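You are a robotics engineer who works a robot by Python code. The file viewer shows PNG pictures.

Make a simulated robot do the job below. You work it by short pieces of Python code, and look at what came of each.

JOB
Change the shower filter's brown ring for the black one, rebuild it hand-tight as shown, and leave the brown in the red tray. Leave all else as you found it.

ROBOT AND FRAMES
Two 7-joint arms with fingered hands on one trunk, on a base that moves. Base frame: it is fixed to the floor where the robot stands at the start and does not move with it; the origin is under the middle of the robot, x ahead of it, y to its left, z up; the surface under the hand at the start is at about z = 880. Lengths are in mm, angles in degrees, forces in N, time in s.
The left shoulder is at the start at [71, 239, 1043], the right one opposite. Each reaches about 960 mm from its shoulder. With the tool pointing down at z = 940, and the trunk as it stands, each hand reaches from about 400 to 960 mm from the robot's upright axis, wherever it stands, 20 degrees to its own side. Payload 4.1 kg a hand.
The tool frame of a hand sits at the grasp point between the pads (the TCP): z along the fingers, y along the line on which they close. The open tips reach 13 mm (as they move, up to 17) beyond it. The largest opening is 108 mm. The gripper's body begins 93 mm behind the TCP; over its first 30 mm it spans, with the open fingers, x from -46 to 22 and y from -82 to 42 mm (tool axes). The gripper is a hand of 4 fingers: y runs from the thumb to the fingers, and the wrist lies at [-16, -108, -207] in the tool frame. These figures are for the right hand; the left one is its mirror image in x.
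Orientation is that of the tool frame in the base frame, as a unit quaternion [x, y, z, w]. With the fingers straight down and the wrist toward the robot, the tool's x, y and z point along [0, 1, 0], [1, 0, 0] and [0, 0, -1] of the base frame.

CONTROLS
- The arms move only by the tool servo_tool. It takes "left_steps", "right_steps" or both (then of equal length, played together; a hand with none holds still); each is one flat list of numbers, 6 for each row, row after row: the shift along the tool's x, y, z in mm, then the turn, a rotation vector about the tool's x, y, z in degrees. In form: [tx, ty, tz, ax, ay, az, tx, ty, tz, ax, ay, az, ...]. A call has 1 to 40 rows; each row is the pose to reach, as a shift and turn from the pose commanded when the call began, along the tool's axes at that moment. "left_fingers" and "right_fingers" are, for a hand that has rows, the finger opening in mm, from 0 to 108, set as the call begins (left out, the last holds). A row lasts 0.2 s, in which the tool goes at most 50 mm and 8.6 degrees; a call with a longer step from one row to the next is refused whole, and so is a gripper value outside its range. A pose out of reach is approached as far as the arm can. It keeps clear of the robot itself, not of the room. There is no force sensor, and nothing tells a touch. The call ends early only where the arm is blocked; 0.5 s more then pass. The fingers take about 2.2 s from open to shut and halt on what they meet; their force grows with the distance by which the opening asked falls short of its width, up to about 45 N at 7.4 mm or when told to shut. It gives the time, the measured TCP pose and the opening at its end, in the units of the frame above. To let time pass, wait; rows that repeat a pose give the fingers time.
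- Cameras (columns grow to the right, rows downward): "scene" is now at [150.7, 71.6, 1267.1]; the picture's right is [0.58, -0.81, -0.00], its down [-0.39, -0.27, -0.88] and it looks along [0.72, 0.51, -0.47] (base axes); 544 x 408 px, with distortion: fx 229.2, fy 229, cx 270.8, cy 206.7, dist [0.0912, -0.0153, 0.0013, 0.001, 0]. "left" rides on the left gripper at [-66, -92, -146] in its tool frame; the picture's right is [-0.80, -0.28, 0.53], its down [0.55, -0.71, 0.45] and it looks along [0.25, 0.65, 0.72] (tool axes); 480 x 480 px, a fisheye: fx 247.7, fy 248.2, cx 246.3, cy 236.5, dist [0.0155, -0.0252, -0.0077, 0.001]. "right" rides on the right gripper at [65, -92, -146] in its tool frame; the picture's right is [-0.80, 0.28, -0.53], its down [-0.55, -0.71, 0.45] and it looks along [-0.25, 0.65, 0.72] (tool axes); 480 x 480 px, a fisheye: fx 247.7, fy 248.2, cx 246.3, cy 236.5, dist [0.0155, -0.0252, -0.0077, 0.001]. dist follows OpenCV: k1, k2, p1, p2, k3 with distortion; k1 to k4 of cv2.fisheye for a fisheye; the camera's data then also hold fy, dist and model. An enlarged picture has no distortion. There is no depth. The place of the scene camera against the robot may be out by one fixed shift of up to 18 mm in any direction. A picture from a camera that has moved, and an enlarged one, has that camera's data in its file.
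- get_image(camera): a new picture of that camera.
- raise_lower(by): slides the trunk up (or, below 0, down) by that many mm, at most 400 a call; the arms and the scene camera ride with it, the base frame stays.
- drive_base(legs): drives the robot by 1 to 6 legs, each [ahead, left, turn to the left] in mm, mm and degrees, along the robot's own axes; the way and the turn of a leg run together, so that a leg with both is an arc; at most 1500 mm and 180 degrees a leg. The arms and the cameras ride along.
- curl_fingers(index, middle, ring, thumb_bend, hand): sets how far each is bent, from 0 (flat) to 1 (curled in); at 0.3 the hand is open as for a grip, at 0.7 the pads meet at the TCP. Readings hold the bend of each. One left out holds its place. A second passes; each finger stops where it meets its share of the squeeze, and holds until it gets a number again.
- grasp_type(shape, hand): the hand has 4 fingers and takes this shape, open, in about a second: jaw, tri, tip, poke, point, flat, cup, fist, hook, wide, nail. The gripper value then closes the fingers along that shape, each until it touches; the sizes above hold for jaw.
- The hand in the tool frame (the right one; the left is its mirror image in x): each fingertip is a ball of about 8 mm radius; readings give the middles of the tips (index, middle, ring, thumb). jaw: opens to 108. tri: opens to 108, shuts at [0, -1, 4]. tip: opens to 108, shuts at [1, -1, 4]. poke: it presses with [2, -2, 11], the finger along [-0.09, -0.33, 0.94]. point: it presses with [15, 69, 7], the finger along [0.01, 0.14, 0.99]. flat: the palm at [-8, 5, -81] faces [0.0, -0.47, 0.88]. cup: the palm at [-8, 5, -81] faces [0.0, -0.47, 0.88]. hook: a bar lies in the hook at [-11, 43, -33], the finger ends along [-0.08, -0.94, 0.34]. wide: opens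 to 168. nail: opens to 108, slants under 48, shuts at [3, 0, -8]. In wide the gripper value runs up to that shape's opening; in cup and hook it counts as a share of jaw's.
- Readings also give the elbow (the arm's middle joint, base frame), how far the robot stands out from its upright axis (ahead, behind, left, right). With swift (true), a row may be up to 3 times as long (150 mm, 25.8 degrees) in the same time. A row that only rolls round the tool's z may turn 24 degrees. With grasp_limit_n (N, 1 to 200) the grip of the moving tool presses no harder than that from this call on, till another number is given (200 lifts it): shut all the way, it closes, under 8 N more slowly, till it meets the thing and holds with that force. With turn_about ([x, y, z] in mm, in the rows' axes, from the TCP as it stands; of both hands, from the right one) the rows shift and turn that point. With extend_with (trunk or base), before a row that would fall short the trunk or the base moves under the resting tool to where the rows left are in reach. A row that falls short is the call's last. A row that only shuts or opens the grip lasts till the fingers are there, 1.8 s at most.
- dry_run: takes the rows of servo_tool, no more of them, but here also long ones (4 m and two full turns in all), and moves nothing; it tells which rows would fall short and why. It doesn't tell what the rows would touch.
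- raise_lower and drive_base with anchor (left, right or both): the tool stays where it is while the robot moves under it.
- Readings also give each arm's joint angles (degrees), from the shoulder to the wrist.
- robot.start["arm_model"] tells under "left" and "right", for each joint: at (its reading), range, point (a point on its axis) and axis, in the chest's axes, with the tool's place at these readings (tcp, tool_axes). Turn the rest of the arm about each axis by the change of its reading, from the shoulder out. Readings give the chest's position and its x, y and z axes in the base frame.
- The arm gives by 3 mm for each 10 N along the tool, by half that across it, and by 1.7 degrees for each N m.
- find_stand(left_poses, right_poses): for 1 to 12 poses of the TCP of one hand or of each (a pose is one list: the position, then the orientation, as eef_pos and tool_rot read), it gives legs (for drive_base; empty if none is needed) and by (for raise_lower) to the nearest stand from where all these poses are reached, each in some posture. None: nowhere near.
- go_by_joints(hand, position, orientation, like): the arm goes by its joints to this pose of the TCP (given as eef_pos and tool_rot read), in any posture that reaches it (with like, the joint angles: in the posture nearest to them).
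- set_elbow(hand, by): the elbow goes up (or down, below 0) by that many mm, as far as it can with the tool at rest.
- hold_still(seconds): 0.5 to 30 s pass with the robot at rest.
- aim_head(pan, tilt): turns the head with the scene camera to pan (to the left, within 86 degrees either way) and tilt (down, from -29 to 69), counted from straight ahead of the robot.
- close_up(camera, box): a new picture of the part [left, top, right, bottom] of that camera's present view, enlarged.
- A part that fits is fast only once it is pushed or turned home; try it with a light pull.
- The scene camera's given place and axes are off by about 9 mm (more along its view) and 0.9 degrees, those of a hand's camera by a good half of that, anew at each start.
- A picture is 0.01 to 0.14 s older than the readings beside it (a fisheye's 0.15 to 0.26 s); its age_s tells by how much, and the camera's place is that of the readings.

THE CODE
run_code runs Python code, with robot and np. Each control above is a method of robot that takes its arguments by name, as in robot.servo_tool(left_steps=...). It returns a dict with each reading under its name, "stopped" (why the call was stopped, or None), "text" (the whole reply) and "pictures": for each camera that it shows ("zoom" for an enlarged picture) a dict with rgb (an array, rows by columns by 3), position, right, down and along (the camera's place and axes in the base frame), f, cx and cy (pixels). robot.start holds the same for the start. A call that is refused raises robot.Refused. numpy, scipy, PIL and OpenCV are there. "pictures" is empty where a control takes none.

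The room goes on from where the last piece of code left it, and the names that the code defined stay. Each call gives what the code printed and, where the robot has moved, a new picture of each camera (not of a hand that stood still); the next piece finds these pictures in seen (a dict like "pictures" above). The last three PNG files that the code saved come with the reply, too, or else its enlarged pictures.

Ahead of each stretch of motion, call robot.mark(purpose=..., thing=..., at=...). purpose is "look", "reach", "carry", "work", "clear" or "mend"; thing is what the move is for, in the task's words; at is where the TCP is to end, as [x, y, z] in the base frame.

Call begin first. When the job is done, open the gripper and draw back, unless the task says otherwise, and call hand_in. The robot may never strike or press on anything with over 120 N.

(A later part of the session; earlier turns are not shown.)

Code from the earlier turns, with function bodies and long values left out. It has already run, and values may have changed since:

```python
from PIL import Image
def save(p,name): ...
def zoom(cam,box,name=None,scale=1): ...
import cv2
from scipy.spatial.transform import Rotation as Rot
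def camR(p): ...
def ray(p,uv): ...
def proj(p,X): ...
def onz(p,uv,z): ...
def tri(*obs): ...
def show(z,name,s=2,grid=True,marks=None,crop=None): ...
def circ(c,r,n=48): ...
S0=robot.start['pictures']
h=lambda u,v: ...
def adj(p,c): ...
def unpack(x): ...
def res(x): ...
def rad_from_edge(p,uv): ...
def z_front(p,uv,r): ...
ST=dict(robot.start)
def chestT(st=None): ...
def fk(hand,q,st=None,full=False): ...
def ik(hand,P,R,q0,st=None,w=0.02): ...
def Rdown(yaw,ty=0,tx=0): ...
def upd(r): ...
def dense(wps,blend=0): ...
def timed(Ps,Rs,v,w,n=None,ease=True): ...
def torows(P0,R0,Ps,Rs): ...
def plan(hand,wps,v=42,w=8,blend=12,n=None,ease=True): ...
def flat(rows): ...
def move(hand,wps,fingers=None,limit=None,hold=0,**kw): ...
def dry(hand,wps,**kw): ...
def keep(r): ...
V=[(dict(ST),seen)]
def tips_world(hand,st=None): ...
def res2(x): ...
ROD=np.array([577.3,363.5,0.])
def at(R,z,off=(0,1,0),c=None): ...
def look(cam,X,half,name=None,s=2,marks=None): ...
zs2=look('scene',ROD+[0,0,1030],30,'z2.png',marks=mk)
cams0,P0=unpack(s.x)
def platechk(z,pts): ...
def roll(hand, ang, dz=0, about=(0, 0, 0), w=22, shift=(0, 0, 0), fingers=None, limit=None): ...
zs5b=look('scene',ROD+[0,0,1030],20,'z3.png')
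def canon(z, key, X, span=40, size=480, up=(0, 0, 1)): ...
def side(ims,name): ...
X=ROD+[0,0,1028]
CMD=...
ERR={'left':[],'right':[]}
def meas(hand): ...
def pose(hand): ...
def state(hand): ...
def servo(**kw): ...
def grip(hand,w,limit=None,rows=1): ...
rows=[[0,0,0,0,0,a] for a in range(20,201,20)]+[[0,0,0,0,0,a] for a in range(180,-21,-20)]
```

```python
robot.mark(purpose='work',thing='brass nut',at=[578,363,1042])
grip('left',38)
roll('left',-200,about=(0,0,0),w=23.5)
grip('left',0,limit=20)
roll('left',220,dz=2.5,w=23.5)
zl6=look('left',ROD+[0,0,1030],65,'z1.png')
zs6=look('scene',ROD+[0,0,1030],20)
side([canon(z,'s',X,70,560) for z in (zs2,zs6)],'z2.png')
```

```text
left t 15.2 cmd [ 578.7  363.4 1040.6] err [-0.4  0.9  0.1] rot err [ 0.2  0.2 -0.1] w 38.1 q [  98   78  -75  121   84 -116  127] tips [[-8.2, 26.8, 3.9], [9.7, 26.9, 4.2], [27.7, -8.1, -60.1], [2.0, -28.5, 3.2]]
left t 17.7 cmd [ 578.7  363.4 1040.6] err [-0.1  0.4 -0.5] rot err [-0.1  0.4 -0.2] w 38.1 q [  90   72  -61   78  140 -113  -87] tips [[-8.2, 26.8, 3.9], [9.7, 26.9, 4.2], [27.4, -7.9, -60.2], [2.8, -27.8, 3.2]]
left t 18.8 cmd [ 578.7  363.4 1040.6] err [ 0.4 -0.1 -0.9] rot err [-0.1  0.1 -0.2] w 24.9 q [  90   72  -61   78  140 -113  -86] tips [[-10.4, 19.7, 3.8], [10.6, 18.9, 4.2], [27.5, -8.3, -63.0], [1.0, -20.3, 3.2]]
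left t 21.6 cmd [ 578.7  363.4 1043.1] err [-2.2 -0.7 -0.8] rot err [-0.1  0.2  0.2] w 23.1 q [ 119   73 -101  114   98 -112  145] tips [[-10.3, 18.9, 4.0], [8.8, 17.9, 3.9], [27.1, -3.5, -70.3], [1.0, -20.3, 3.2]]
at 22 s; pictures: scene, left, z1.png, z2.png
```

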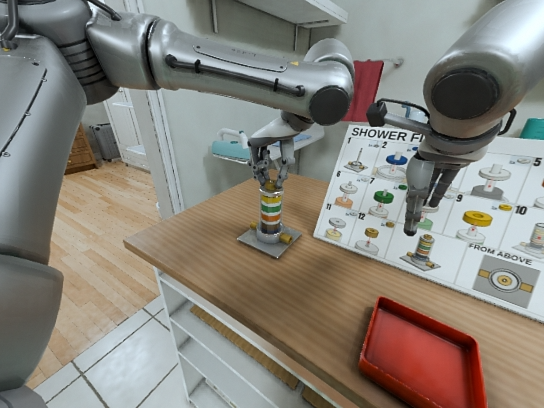

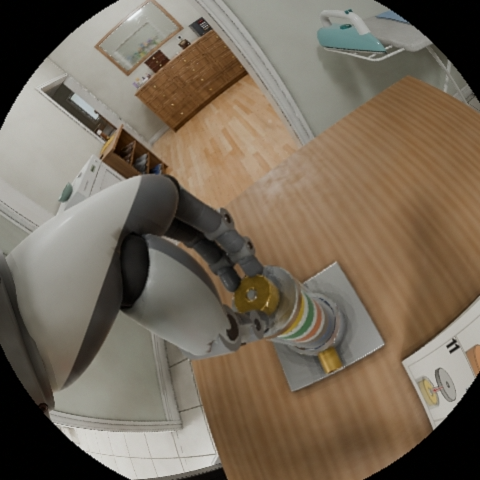

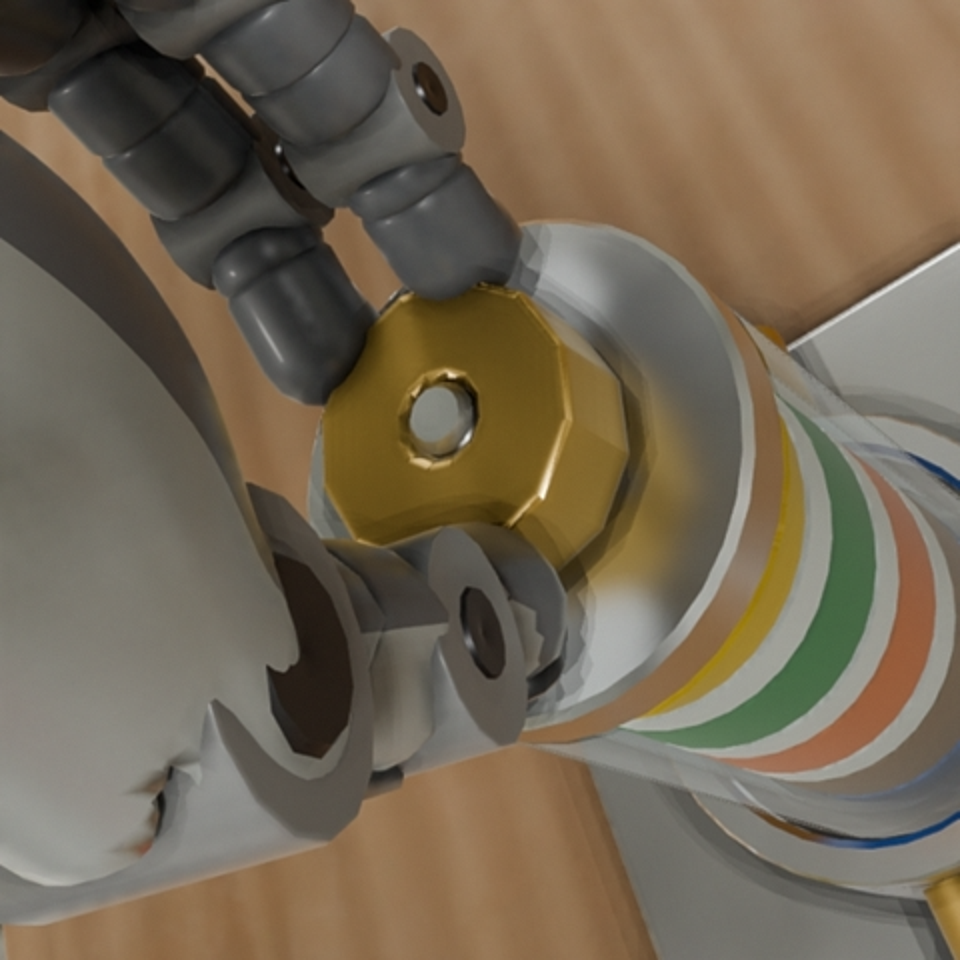

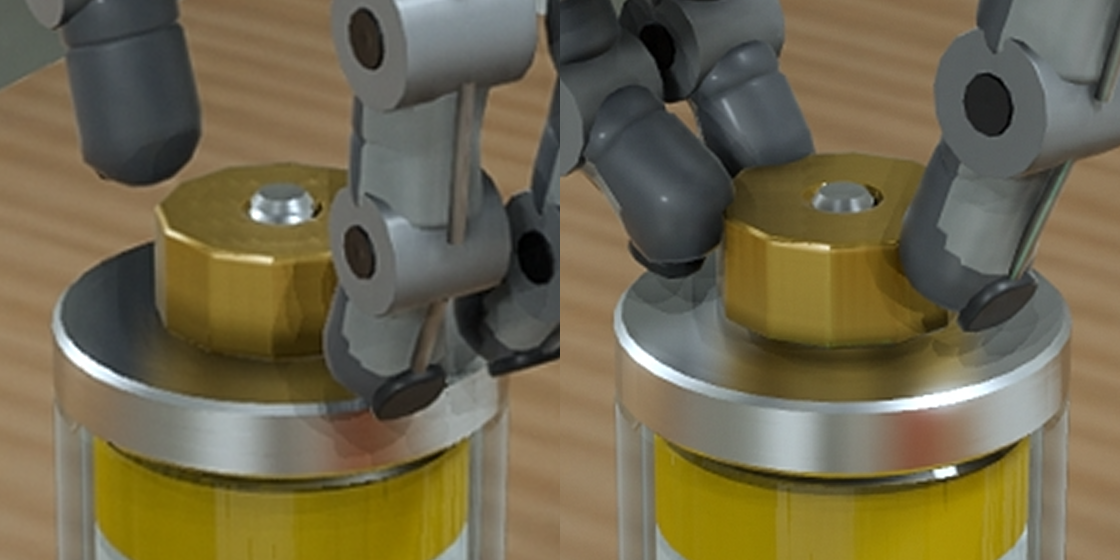

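```python
TURN=400
def unstroke(zgrip,pull=3.5):
    global TURN
    grip('left',38)
    roll('left',-220,dz=zgrip-CMD['left'][0][2],w=23.5)
    grip('left',0,limit=20)
    roll('left',220,dz=pull,w=23.5);TURN+=220
    z=look('scene',ROD+[0,0,1030],20);print(TURN)
    return z
zs7=unstroke(1040.6)
side([canon(z,'s',X,70,560) for z in (zs6,zs7)],'z2.png')
```

```text
left t 23.0 cmd [ 578.7  363.4 1043.1] err [-0.3 -0.8  0.2] rot err [-0.1  0.2  0.1] w 38.5 q [ 119   73 -101  114   98 -112  145] tips [[-8.8, 26.8, 3.8], [9.9, 27.6, 4.7], [27.7, -7.1, -62.0], [2.7, -27.9, 2.7]]
left t 25.7 cmd [ 578.7  363.4 1040.6] err [0.  1.3 1.8] rot err [-0.1  0.4 -0.1] w 38.5 q [ 101   74  -80   77  146 -108  -94] tips [[-8.8, 26.8, 3.8], [10.2, 26.7, 4.3], [27.2, -7.2, -60.1], [2.7, -27.9, 2.7]]
left t 26.8 cmd [ 578.7  363.4 1040.6] err [-0.3 -0.6  0. ] rot err [-0.1 -0.1 -0. ] w 26.2 q [ 101   73  -80   76  146 -109  -93] tips [[-8.9, 20.7, 3.6], [10.0, 18.7, 4.1], [27.2, -7.4, -61.4], [1.5, -21.3, 3.7]]
left t 29.5 cmd [ 578.7  363.4 1044.1] err [-0.3  0.2  1.5] rot err [ 0.6 -0.1  0.2] w 22.8 q [ 127   72 -113  114  101 -105  143] tips [[-10.3, 18.0, 4.1], [9.6, 18.8, 3.3], [27.1, -5.2, -71.0], [1.5, -21.3, 3.7]]
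620
at 29 s; pictures: scene, z2.png
```

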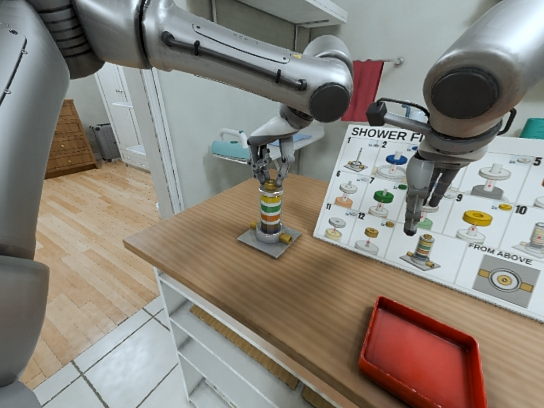

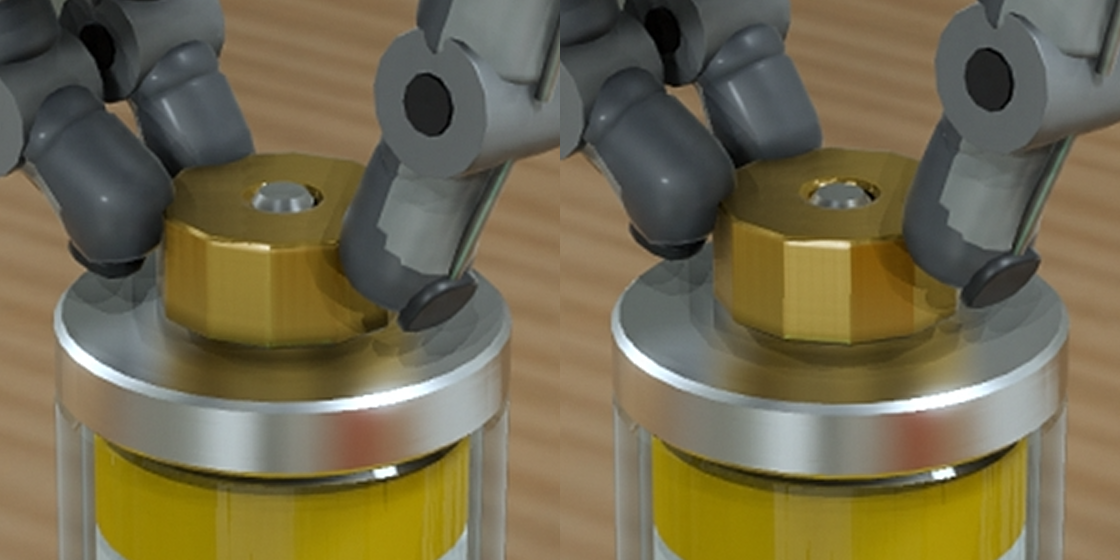

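```python
zs8=unstroke(1041.0)
side([canon(z,'s',X,70,560) for z in (zs7,zs8)],'z2.png')
```

```text
left t 31.0 cmd [ 578.7  363.4 1044.1] err [-0.1  0.2  0.3] rot err [0.2 0.  0.1] w 38.9 q [ 127   72 -113  114  101 -105  143] tips [[-10.5, 26.1, 4.0], [9.2, 27.3, 4.2], [27.3, -7.0, -61.0], [1.8, -28.2, 3.2]]
left t 33.9 cmd [ 578.7  363.4 1041. ] err [1.3 0.7 0.1] rot err [-0.   0.3 -0. ] w 38.8 q [ 105   73  -87   76  148 -107  -96] tips [[-8.9, 27.4, 3.4], [9.2, 27.3, 4.2], [27.2, -7.0, -60.1], [1.8, -26.3, 3.7]]
left t 35.0 cmd [ 578.7  363.4 1041. ] err [ 1.2  0.5 -0.3] rot err [-0.1  0.1 -0. ] w 27.1 q [ 105   73  -87   76  148 -107  -96] tips [[-8.9, 18.5, 4.7], [8.4, 19.5, 3.9], [26.9, -6.7, -61.3], [0.6, -20.9, 1.4]]
left t 37.7 cmd [ 578.7  363.4 1044.5] err [-0.4 -0.4 -1.2] rot err [0.3 0.  0.3] w 22.9 q [ 128   72 -114  114  101 -105  143] tips [[-9.2, 17.5, 4.0], [9.4, 18.3, 4.4], [27.4, -4.3, -71.6], [1.3, -20.7, 2.7]]
840
at 38 s; pictures: scene, z2.png
```

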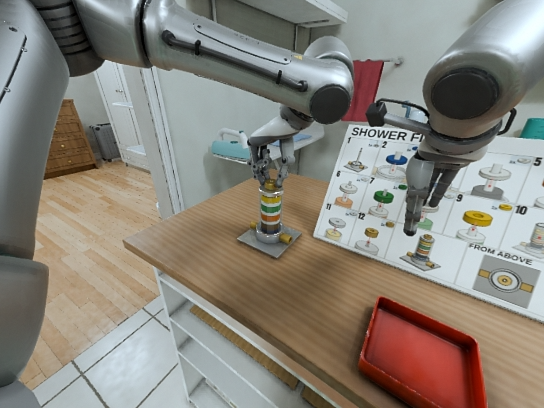

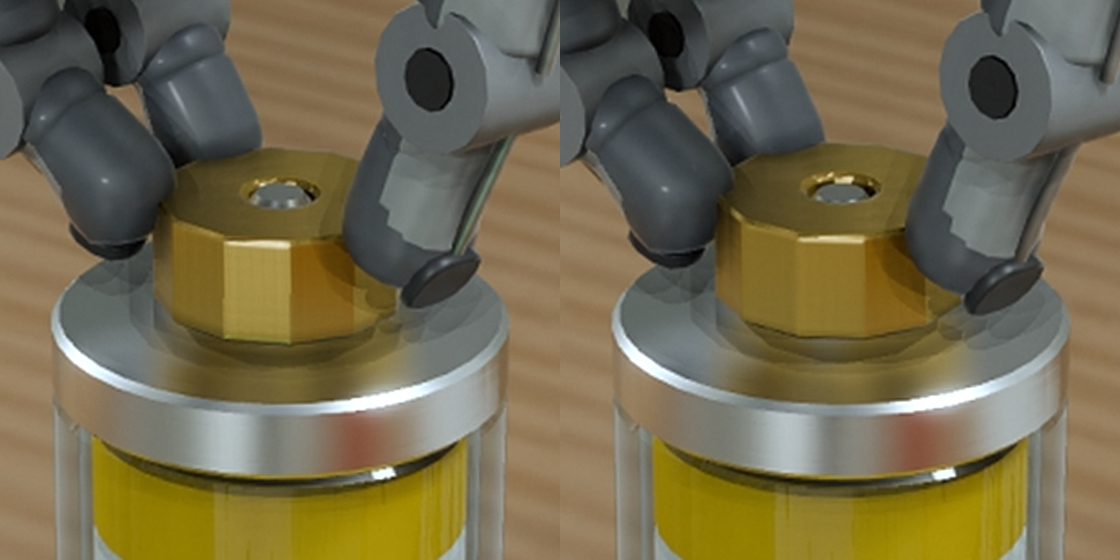

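```python
zs9=unstroke(1041.8)
side([canon(z,'s',X,70,560) for z in (zs8,zs9)],'z2.png')
```

```text
left t 39.2 cmd [ 578.7  363.4 1044.5] err [-0.6  1.2  0.1] rot err [0.1 0.  0.2] w 38.3 q [ 128   71 -114  114  101 -105  143] tips [[-10.4, 25.9, 3.9], [9.0, 26.7, 4.0], [27.0, -7.5, -60.8], [1.2, -28.0, 3.3]]
left t 41.9 cmd [ 578.7  363.4 1041.8] err [0.8 0.9 1.3] rot err [ 0.   0.5 -0. ] w 38.2 q [ 106   73  -89   76  149 -107  -97] tips [[-10.4, 25.9, 3.9], [9.0, 26.7, 4.0], [27.8, -7.8, -59.1], [2.2, -27.1, 3.0]]
left t 43.0 cmd [ 578.7  363.4 1041.8] err [1.  0.4 1. ] rot err [-0.   0.3 -0.1] w 25.5 q [ 106   73  -89   76  149 -107  -97] tips [[-8.8, 19.6, 3.9], [9.8, 20.0, 4.9], [26.6, -8.0, -61.1], [1.0, -21.1, 3.1]]
left t 45.7 cmd [ 578.7  363.4 1045.3] err [-1.3 -0.1 -1.6] rot err [ 0.1 -0.5  0. ] w 21.5 q [ 130   71 -117  114  101 -103  144] tips [[-10.0, 18.3, 4.7], [9.5, 18.9, 4.1], [27.5, -4.6, -71.0], [1.0, -21.1, 3.1]]
1060
at 46 s; pictures: scene, z2.png
```

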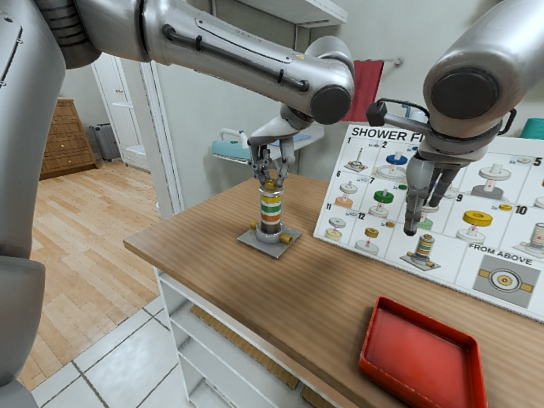

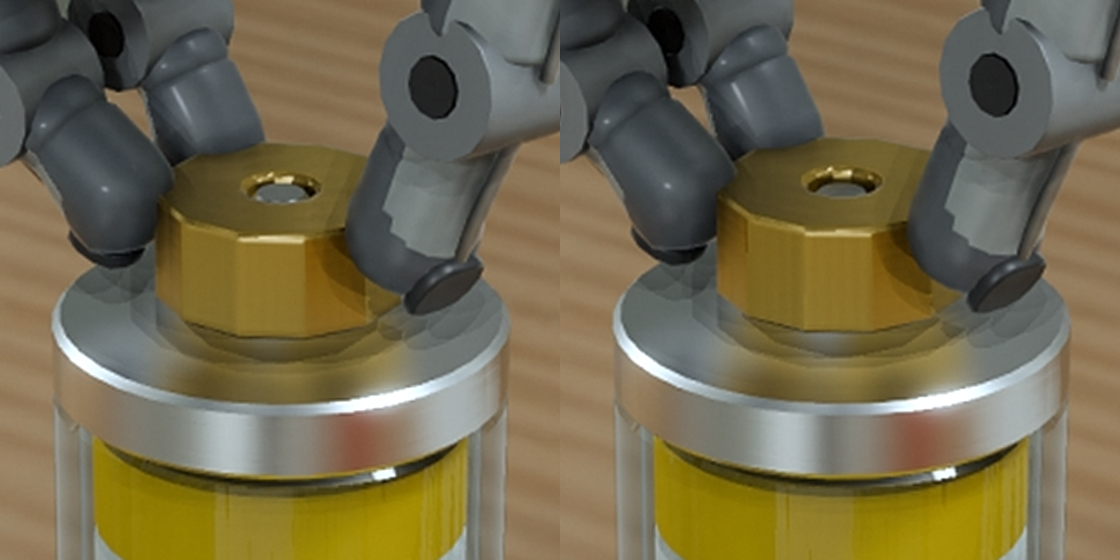

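```python
zs10=unstroke(1042.6)
side([canon(z,'s',X,70,560) for z in (zs9,zs10)],'z2.png')
```

```text
left t 47.2 cmd [ 578.7  363.4 1045.3] err [ 0.7  0.7 -0.2] rot err [ 0.1 -0.1 -0.1] w 38.5 q [ 130   70 -116  114  102 -103  143] tips [[-10.2, 26.2, 4.3], [8.8, 27.1, 4.2], [27.6, -8.2, -60.9], [1.2, -27.4, 3.4]]
left t 49.9 cmd [ 578.7  363.4 1042.6] err [-0.1  0.4  0.9] rot err [-0.1  0.  -0. ] w 38.7 q [ 107   73  -90   76  149 -107  -97] tips [[-10.2, 26.2, 4.3], [8.8, 27.1, 4.2], [27.2, -8.5, -59.7], [1.2, -27.4, 3.4]]
left t 51.0 cmd [ 578.7  363.4 1042.6] err [-0.2  0.3  0.5] rot err [-0.1 -0.1 -0. ] w 26.9 q [ 107   73  -90   76  149 -107  -97] tips [[-10.0, 19.6, 4.3], [10.4, 20.6, 4.1], [26.9, -8.4, -61.4], [0.0, -20.9, 2.2]]
left t 53.7 cmd [ 578.7  363.4 1046.1] err [0.2 0.2 0.4] rot err [ 0.1 -0.3 -0.1] w 23.0 q [ 131   70 -118  113  102 -102  143] tips [[-10.0, 16.7, 4.4], [9.9, 17.4, 4.6], [27.1, -3.8, -70.6], [0.5, -20.9, 2.7]]
1280
at 54 s; pictures: scene, z2.png
```

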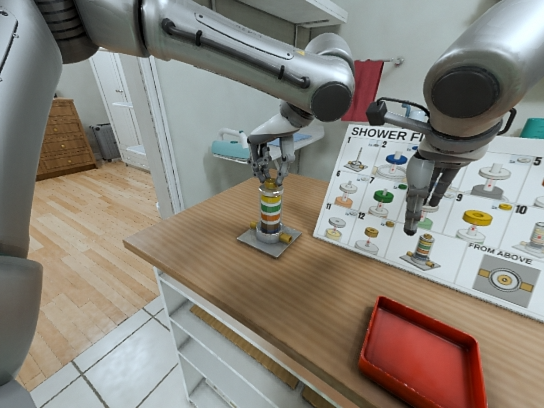

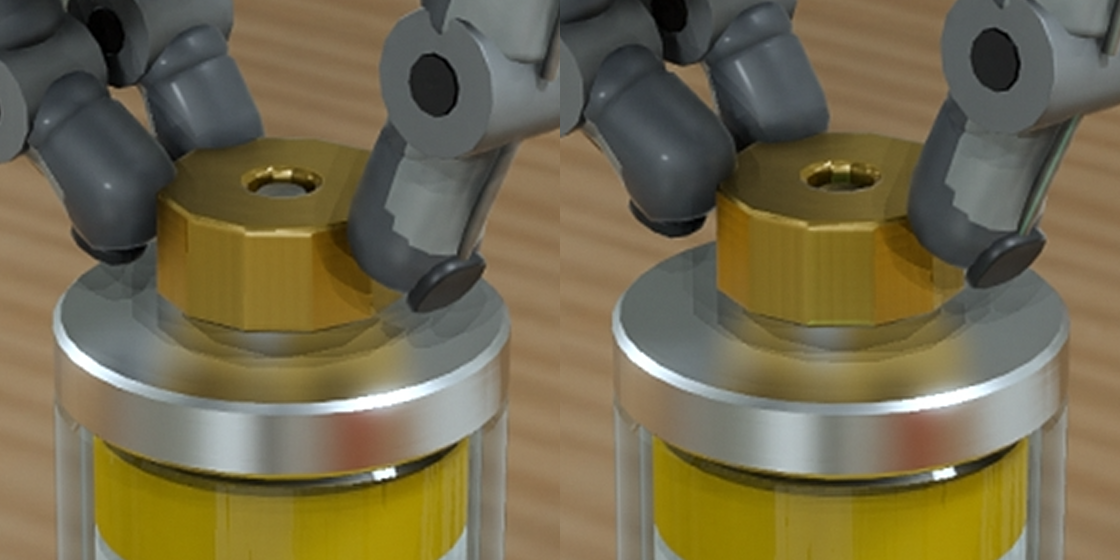

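```python
tw0=tips_world('left',robot.start)
show(adj(S0['scene'],cams0['s']),'z1.png',8,crop=(120,90,230,195),marks=[(tw0[3]+np.outer(np.arange(0,60,5),[0,0,1]),'red')])
show(adj(V[0][1]['left'],cams0['l']),'z2.png',8,crop=(90,110,200,210),marks=[(tips_world('right')[3]+np.outer(np.arange(0,60,5),[0,0,1]),'red')])
```

```text
at 54 s; pictures: z1.png, z2.png
```

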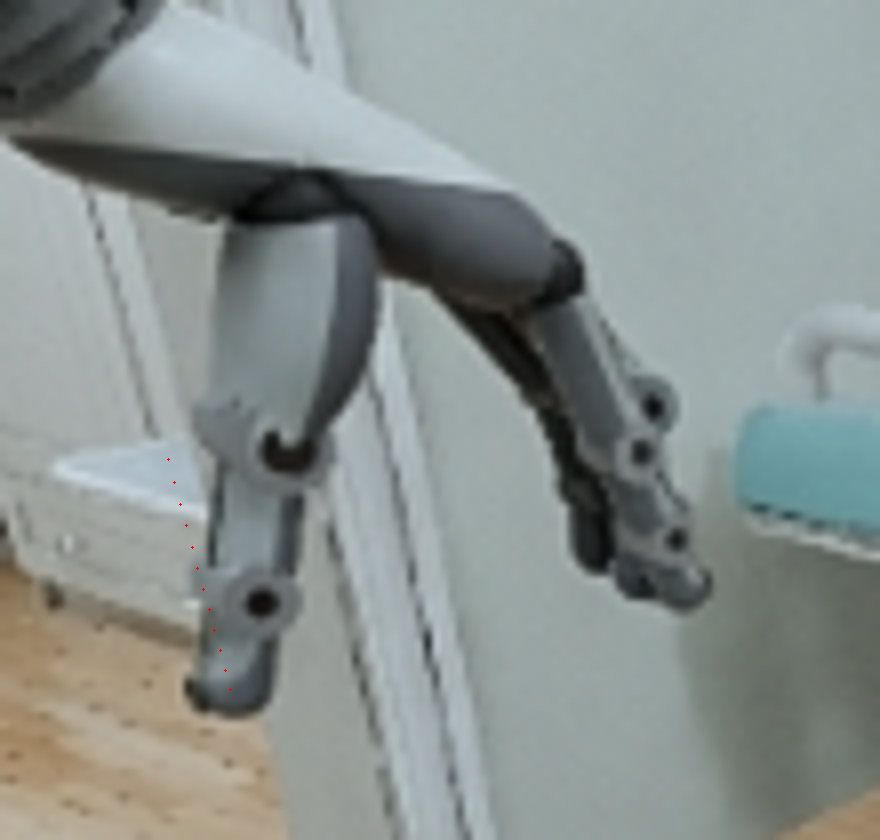

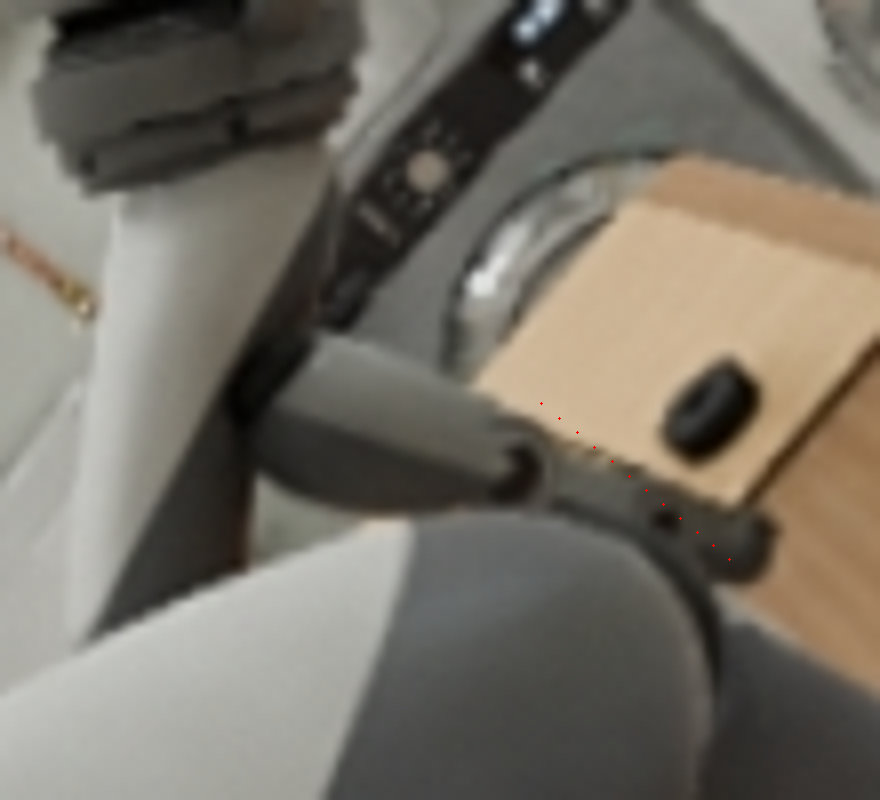

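```python
RODC=np.array([578.5,363.4,0.])
TH=np.array([4.6,-41.3,0.])
def rowsto(hand,Ps,Rs):
    P0_,R0_=CMD[hand];return torows(P0_,R0_,np.array(Ps),Rot.from_matrix(np.array(Rs)))
def thumbpose(az,rad,z,yaw):
    R=Rdown(yaw);a=np.radians(az)
    return RODC+[rad*np.cos(a),rad*np.sin(a),z]-R@TH,R
grip('left',64)
Ps=[];Rs=[]
P,R=CMD['left']
# lead-in: roll back to yaw 0, thumb kept clear of the nut
roll('left',-90,dz=1042.0-P[2],w=23.5)
P,R=CMD['left']
for az,rad in [(183,35),(192,27),(212,22)]:
    p,R=thumbpose(az,rad,1042,0);Ps.append(p);Rs.append(R)
azs=np.arange(240,661,30)
for az in azs:
    p,R=thumbpose(az,20.5,1042+(az-240)/360*1.8,0);Ps.append(p);Rs.append(R)
r=servo(left_steps=flat(rowsto('left',Ps,Rs)));state('left')
zs11=look('scene',ROD+[0,0,1030],20)
side([canon(z,'s',X,70,560) for z in (zs10,zs11)],'z2.png')
zl=look('left',ROD+[0,0,1030],65,'z1.png')
```

```text
left t 55.3 cmd [ 578.7  363.4 1046.1] err [0.4 0.6 0.5] rot err [ 0.  -0.1  0. ] w 64.9 q [ 131   70 -118  113  102 -103  143] tips [[-8.1, 38.8, 5.5], [8.2, 38.9, 3.7], [26.5, -7.2, -60.0], [4.1, -41.4, 3.8]]
left t 56.8 cmd [ 578.7  363.4 1042. ] err [0.9 1.  1.7] rot err [-0.2  0.2  0.2] w 64.6 q [ 127   96 -112  126   85  -61   56] tips [[-8.1, 38.8, 5.5], [8.2, 38.9, 3.7], [26.5, -7.2, -60.0], [4.1, -41.4, 3.8]]
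left t 60.8 cmd [ 630.1  341.  1044.1] err [-0.2 -0.9 -0.5] rot err [ 0.2 -0.2  0. ] w 60.5 q [ 124   87 -112  118   86  -58   58] tips [[-8.1, 38.8, 5.5], [8.2, 38.9, 3.7], [26.5, -7.2, -60.0], [2.8, -34.7, 3.9]]
at 61 s; pictures: scene, left, z2.png, z1.png
```

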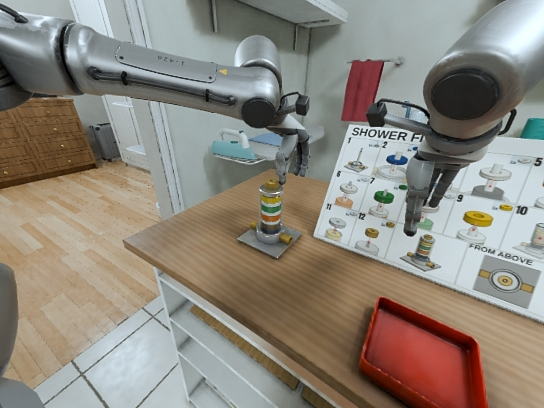

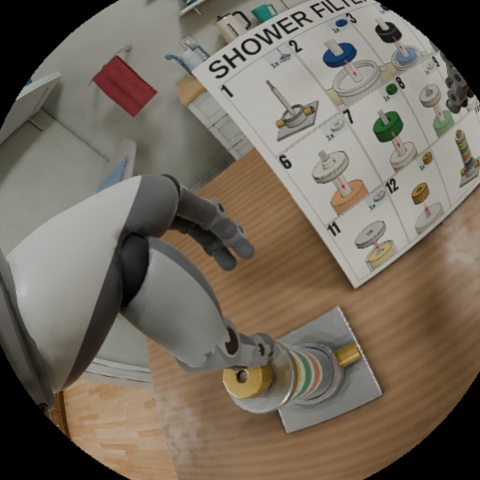

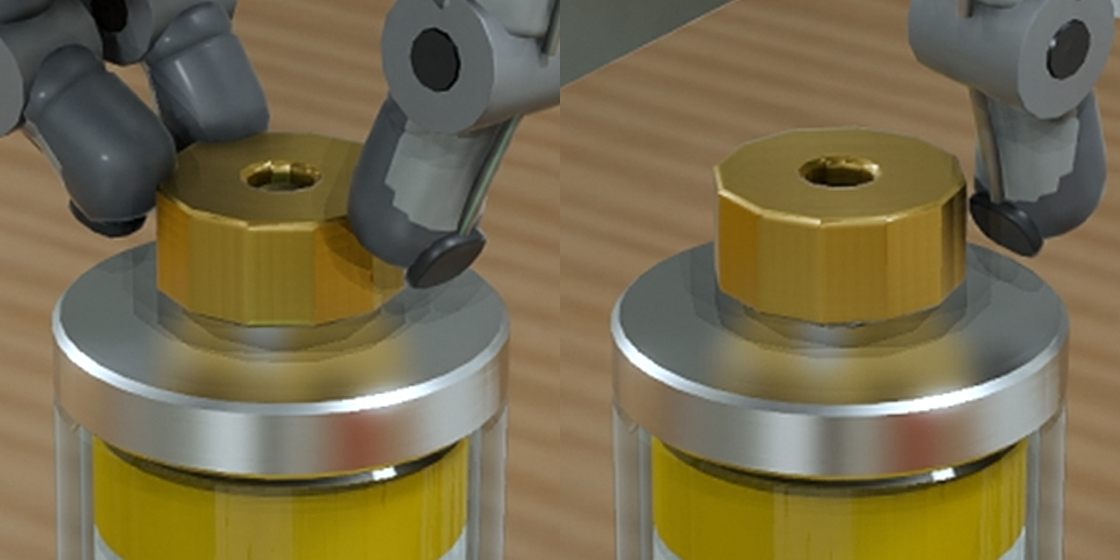

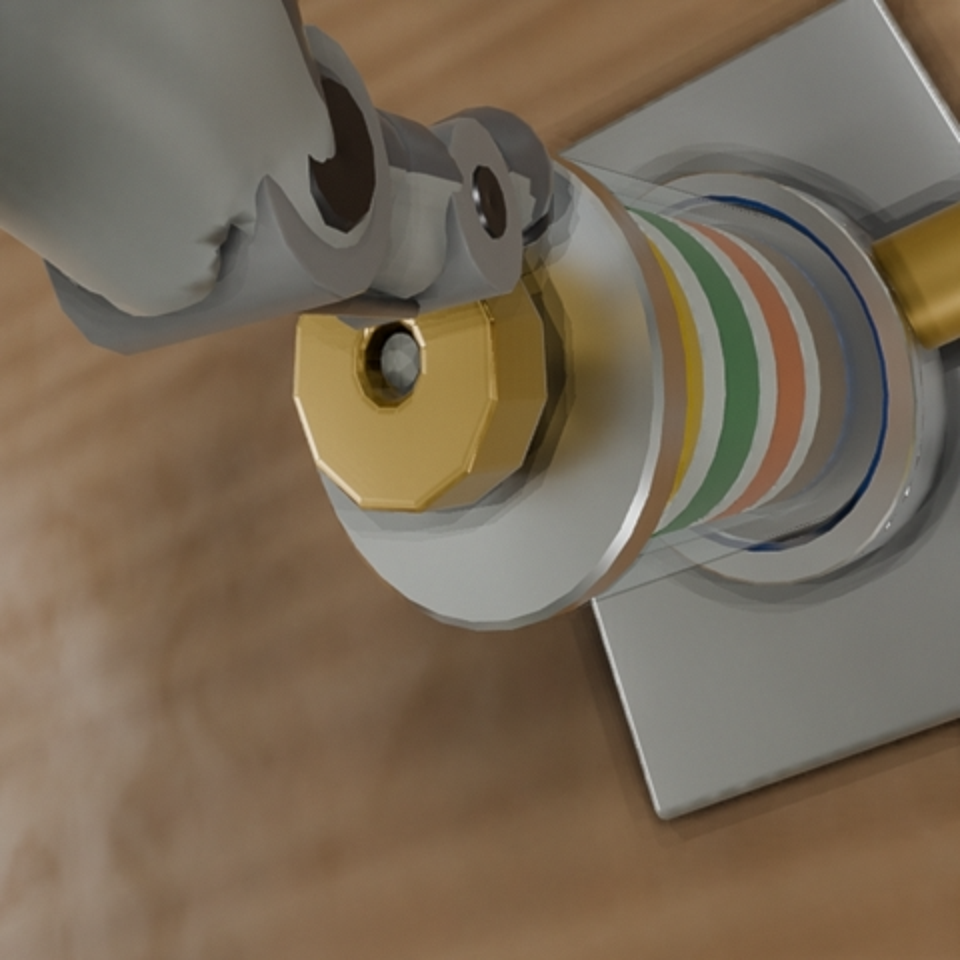

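```python
TURN+=190
robot.mark(purpose='work',thing='brass nut',at=[578,363,1044])
P,R=CMD['left']
G=np.array([578.7,363.4,0.])
move('left',[(P+[3,-5,8],Rdown(-3)),(P+[0,-4,22],Rdown(-12)),(G+[0,0,1066],Rdown(-90)),(G+[0,0,1056],Rdown(-125)),(G+[0,0,1044],Rdown(-135))],fingers=44,blend=5,v=30)
def roll(hand,ang,dz=0,w=23.5,fingers=None,limit=None,lead=0,quiet=False):
    n=1
    prof=lambda n:np.minimum(1,np.minimum((np.arange(n)+1)/2,(n-np.arange(n))/2))
    while prof(n).sum()*w<abs(ang): n+=1
    f=np.r_[np.zeros(lead),np.cumsum(prof(n))/prof(n).sum()]
    a={hand+'_steps':flat([[0,0,-dz*t,0,0,-ang*t] for t in f])}
    if fingers is not None: a[hand+'_fingers']=fingers
    if limit is not None: a['grasp_limit_n']=limit
    r=servo(**a)
    if not quiet: state(hand)
    return r
roll('left',235,dz=3,fingers=0,limit=20,lead=3);TURN+=235
zs12=look('scene',ROD+[0,0,1030],20)
side([canon(z,'s',X,70,560) for z in (zs11,zs12)],'z2.png')
```

```text
left t 65.0 cmd [ 578.7  363.4 1044. ] err [0.3 0.3 0.1] rot err [ 0.1  0.1 -0.1] w 43.4 q [ 105   72  -86   75  148 -110  -99] tips [[-8.5, 29.1, 4.2], [9.3, 30.0, 3.9], [26.5, -7.2, -60.0], [3.0, -29.8, 3.1]]
left t 68.9 cmd [ 578.7  363.4 1047. ] err [0.7 0.3 0.4] rot err [ 0.4 -0.2  0.1] w 22.5 q [ 130   68 -117  109  107 -106  150] tips [[-9.9, 19.3, 4.0], [9.0, 18.0, 4.0], [26.8, -4.6, -71.1], [0.3, -19.8, 3.6]]
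at 69 s; pictures: scene, left, z2.png
```

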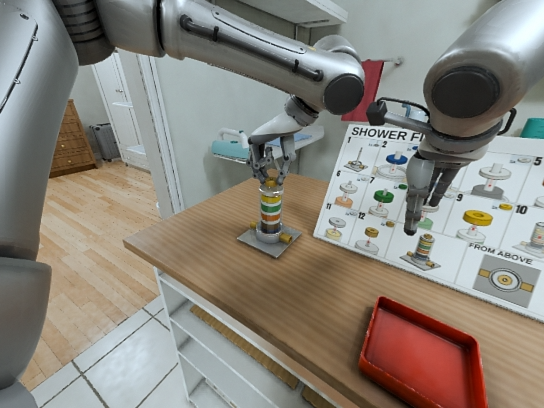

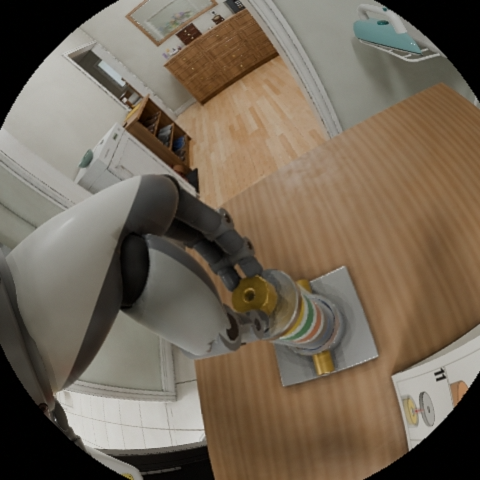

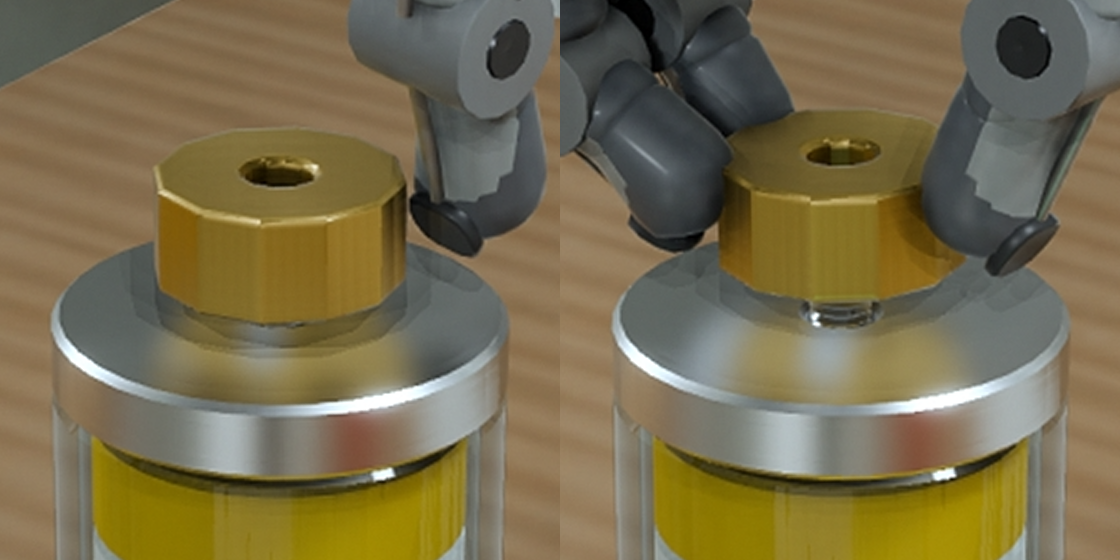

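```python
NUT=np.array([500,490,0.])
zlN=look('left',ROD+[0,0,1035],65)
robot.mark(purpose='carry',thing='brass nut',at=[500,490,896])
P,R=CMD['left']
wp=[(P+[0,0,22],R),(P+[-15,25,32],Rdown(85)),(NUT+[0,-10,1010],Rdown(25)),(NUT+[0,0,930],Rdown(0)),(NUT+[0,0,906],Rdown(0))]
dry('left',wp,blend=6)
move('left',wp,blend=6)
zl=look('left',NUT+[0,0,895],65,'z1.png')
zs=look('scene',NUT+[0,0,895],22,'z2.png',marks=[(circ(NUT+[0,0,881],15),'red'),(circ(NUT+[0,0,906-14.6],15),'blue')])
zsr=look('scene',ROD+[0,0,1030],20,'z3.png')
```

```text
15 every row is in reach
left fingertips at the last pose, as now bent (base frame): [[520.0, 480.0, 902.0], [519.0, 499.0, 902.0], [496.0, 517.0, 977.0], [481.0, 491.0, 903.0]]
left t 73.2 cmd [500. 490. 906.] err [ 2.3 -0.1  0.3] rot err [ 0.1  0.1 -0.2] w 22.9 q [ 120  117 -127  132   70  -49   45] tips [[-8.4, 18.6, 3.9], [10.3, 18.6, 4.9], [26.8, -4.6, -71.1], [0.3, -19.8, 3.6]]
at 73 s; pictures: scene, left, z1.png, z2.png, z3.png
```

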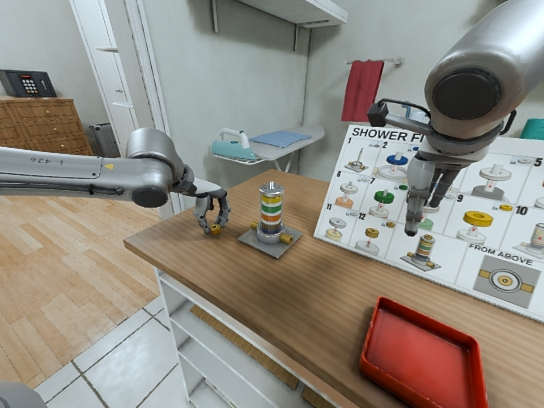

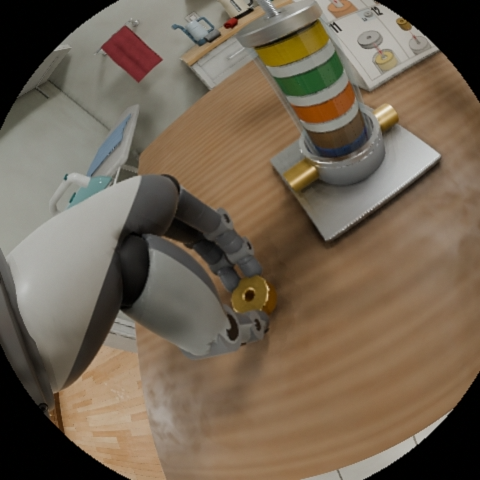

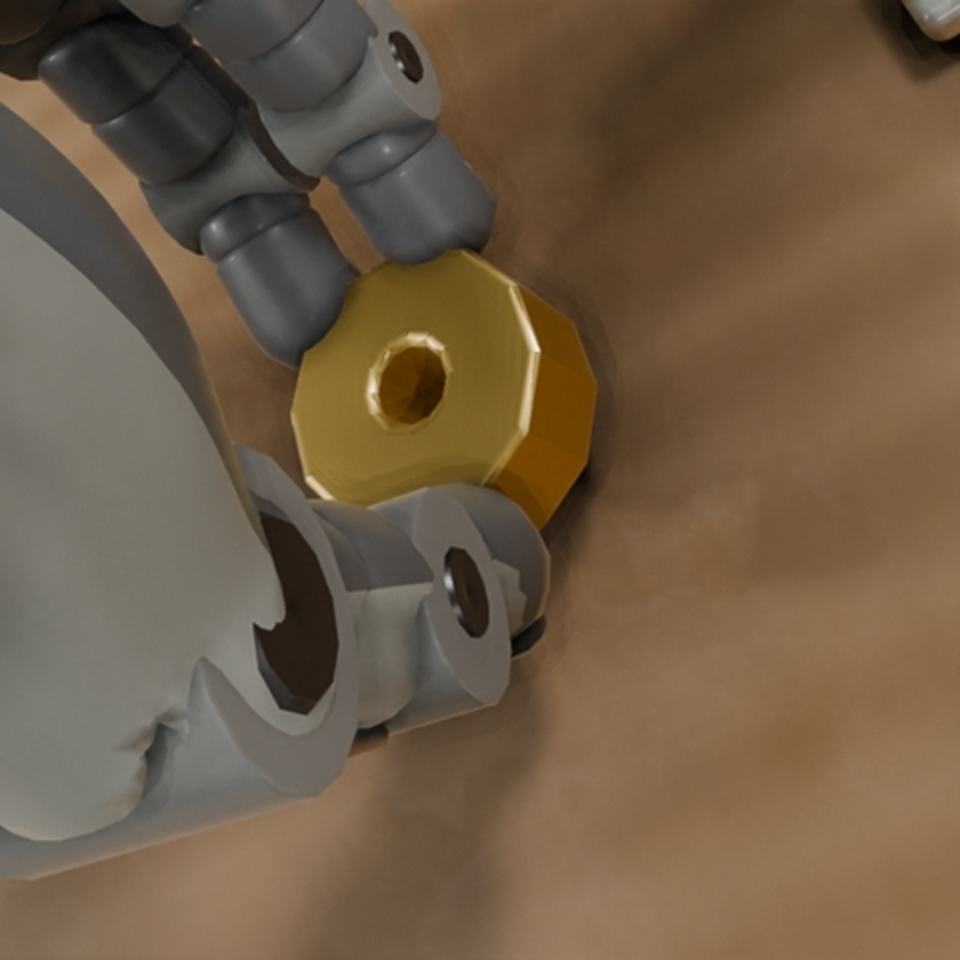

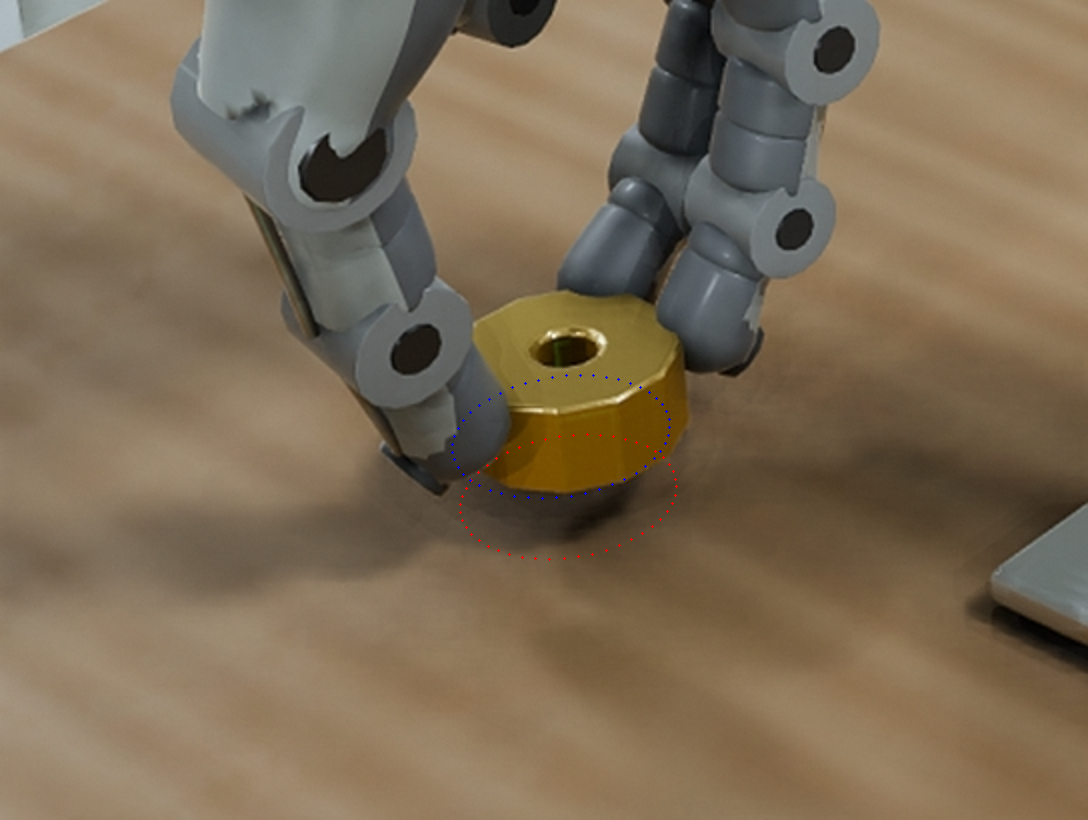

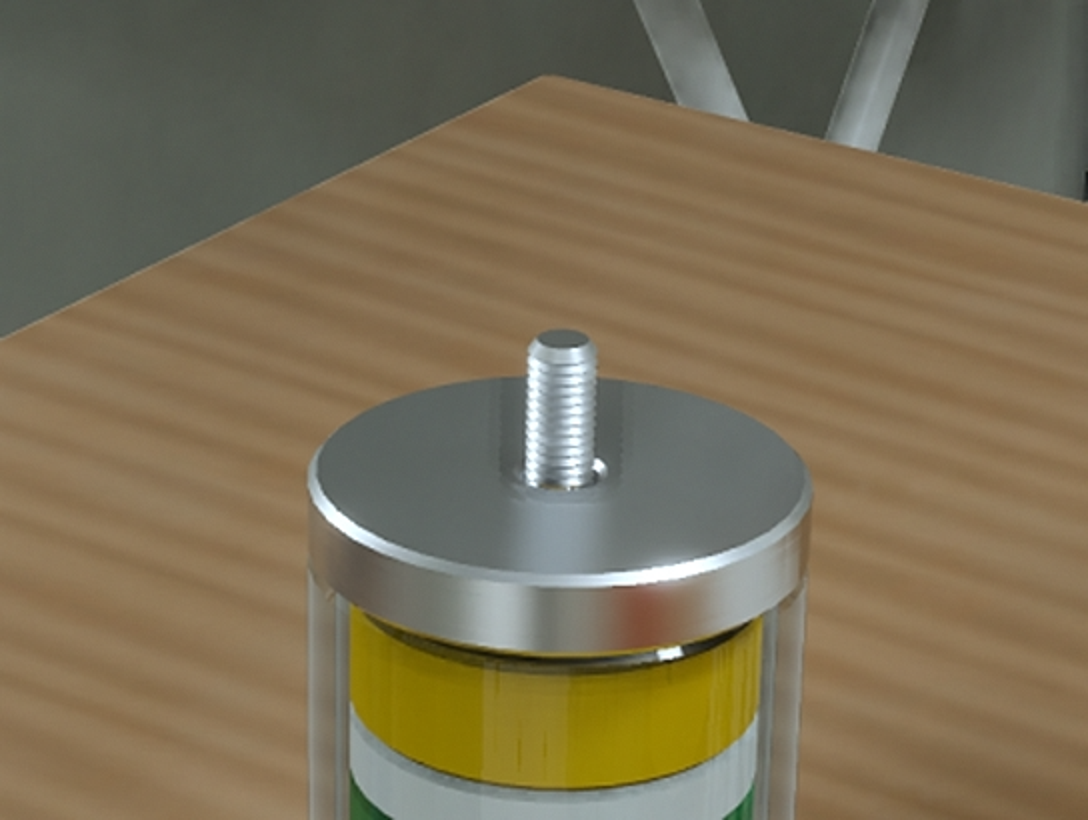

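```python
move('left',[(NUT+[0,0,895.8],Rdown(0))],v=8)
zsa=look('scene',NUT+[0,0,895],22)
robot.mark(purpose='clear',thing='brass nut',at=[500,490,930])
grip('left',42)
zsb=look('scene',NUT+[0,0,895],22)
zlNut=look('left',NUT+[0,0,895],65,'z1.png')
side([canon(z,'s',NUT+[0,0,890],70,560) for z in (zsa,zsb)],'z2.png')
```

```text
left t 74.3 cmd [500.  490.  895.8] err [ 0.4  0.8 -0.5] rot err [ 0.1  0.1 -0.2] w 23.0 q [ 119  117 -128  132   68  -47   46] tips [[-8.4, 18.6, 3.9], [10.3, 18.6, 4.9], [26.8, -4.6, -71.1], [1.8, -20.7, 2.9]]
left t 75.7 cmd [500.  490.  895.8] err [0.5 0.8 0. ] rot err [ 0.1  0.1 -0.2] w 43.2 q [ 119  117 -128  132   68  -47   46] tips [[-9.1, 28.7, 5.0], [8.6, 29.3, 3.5], [26.7, -6.7, -62.1], [1.9, -28.2, 2.5]]
at 76 s; pictures: scene, left, z1.png, z2.png
```

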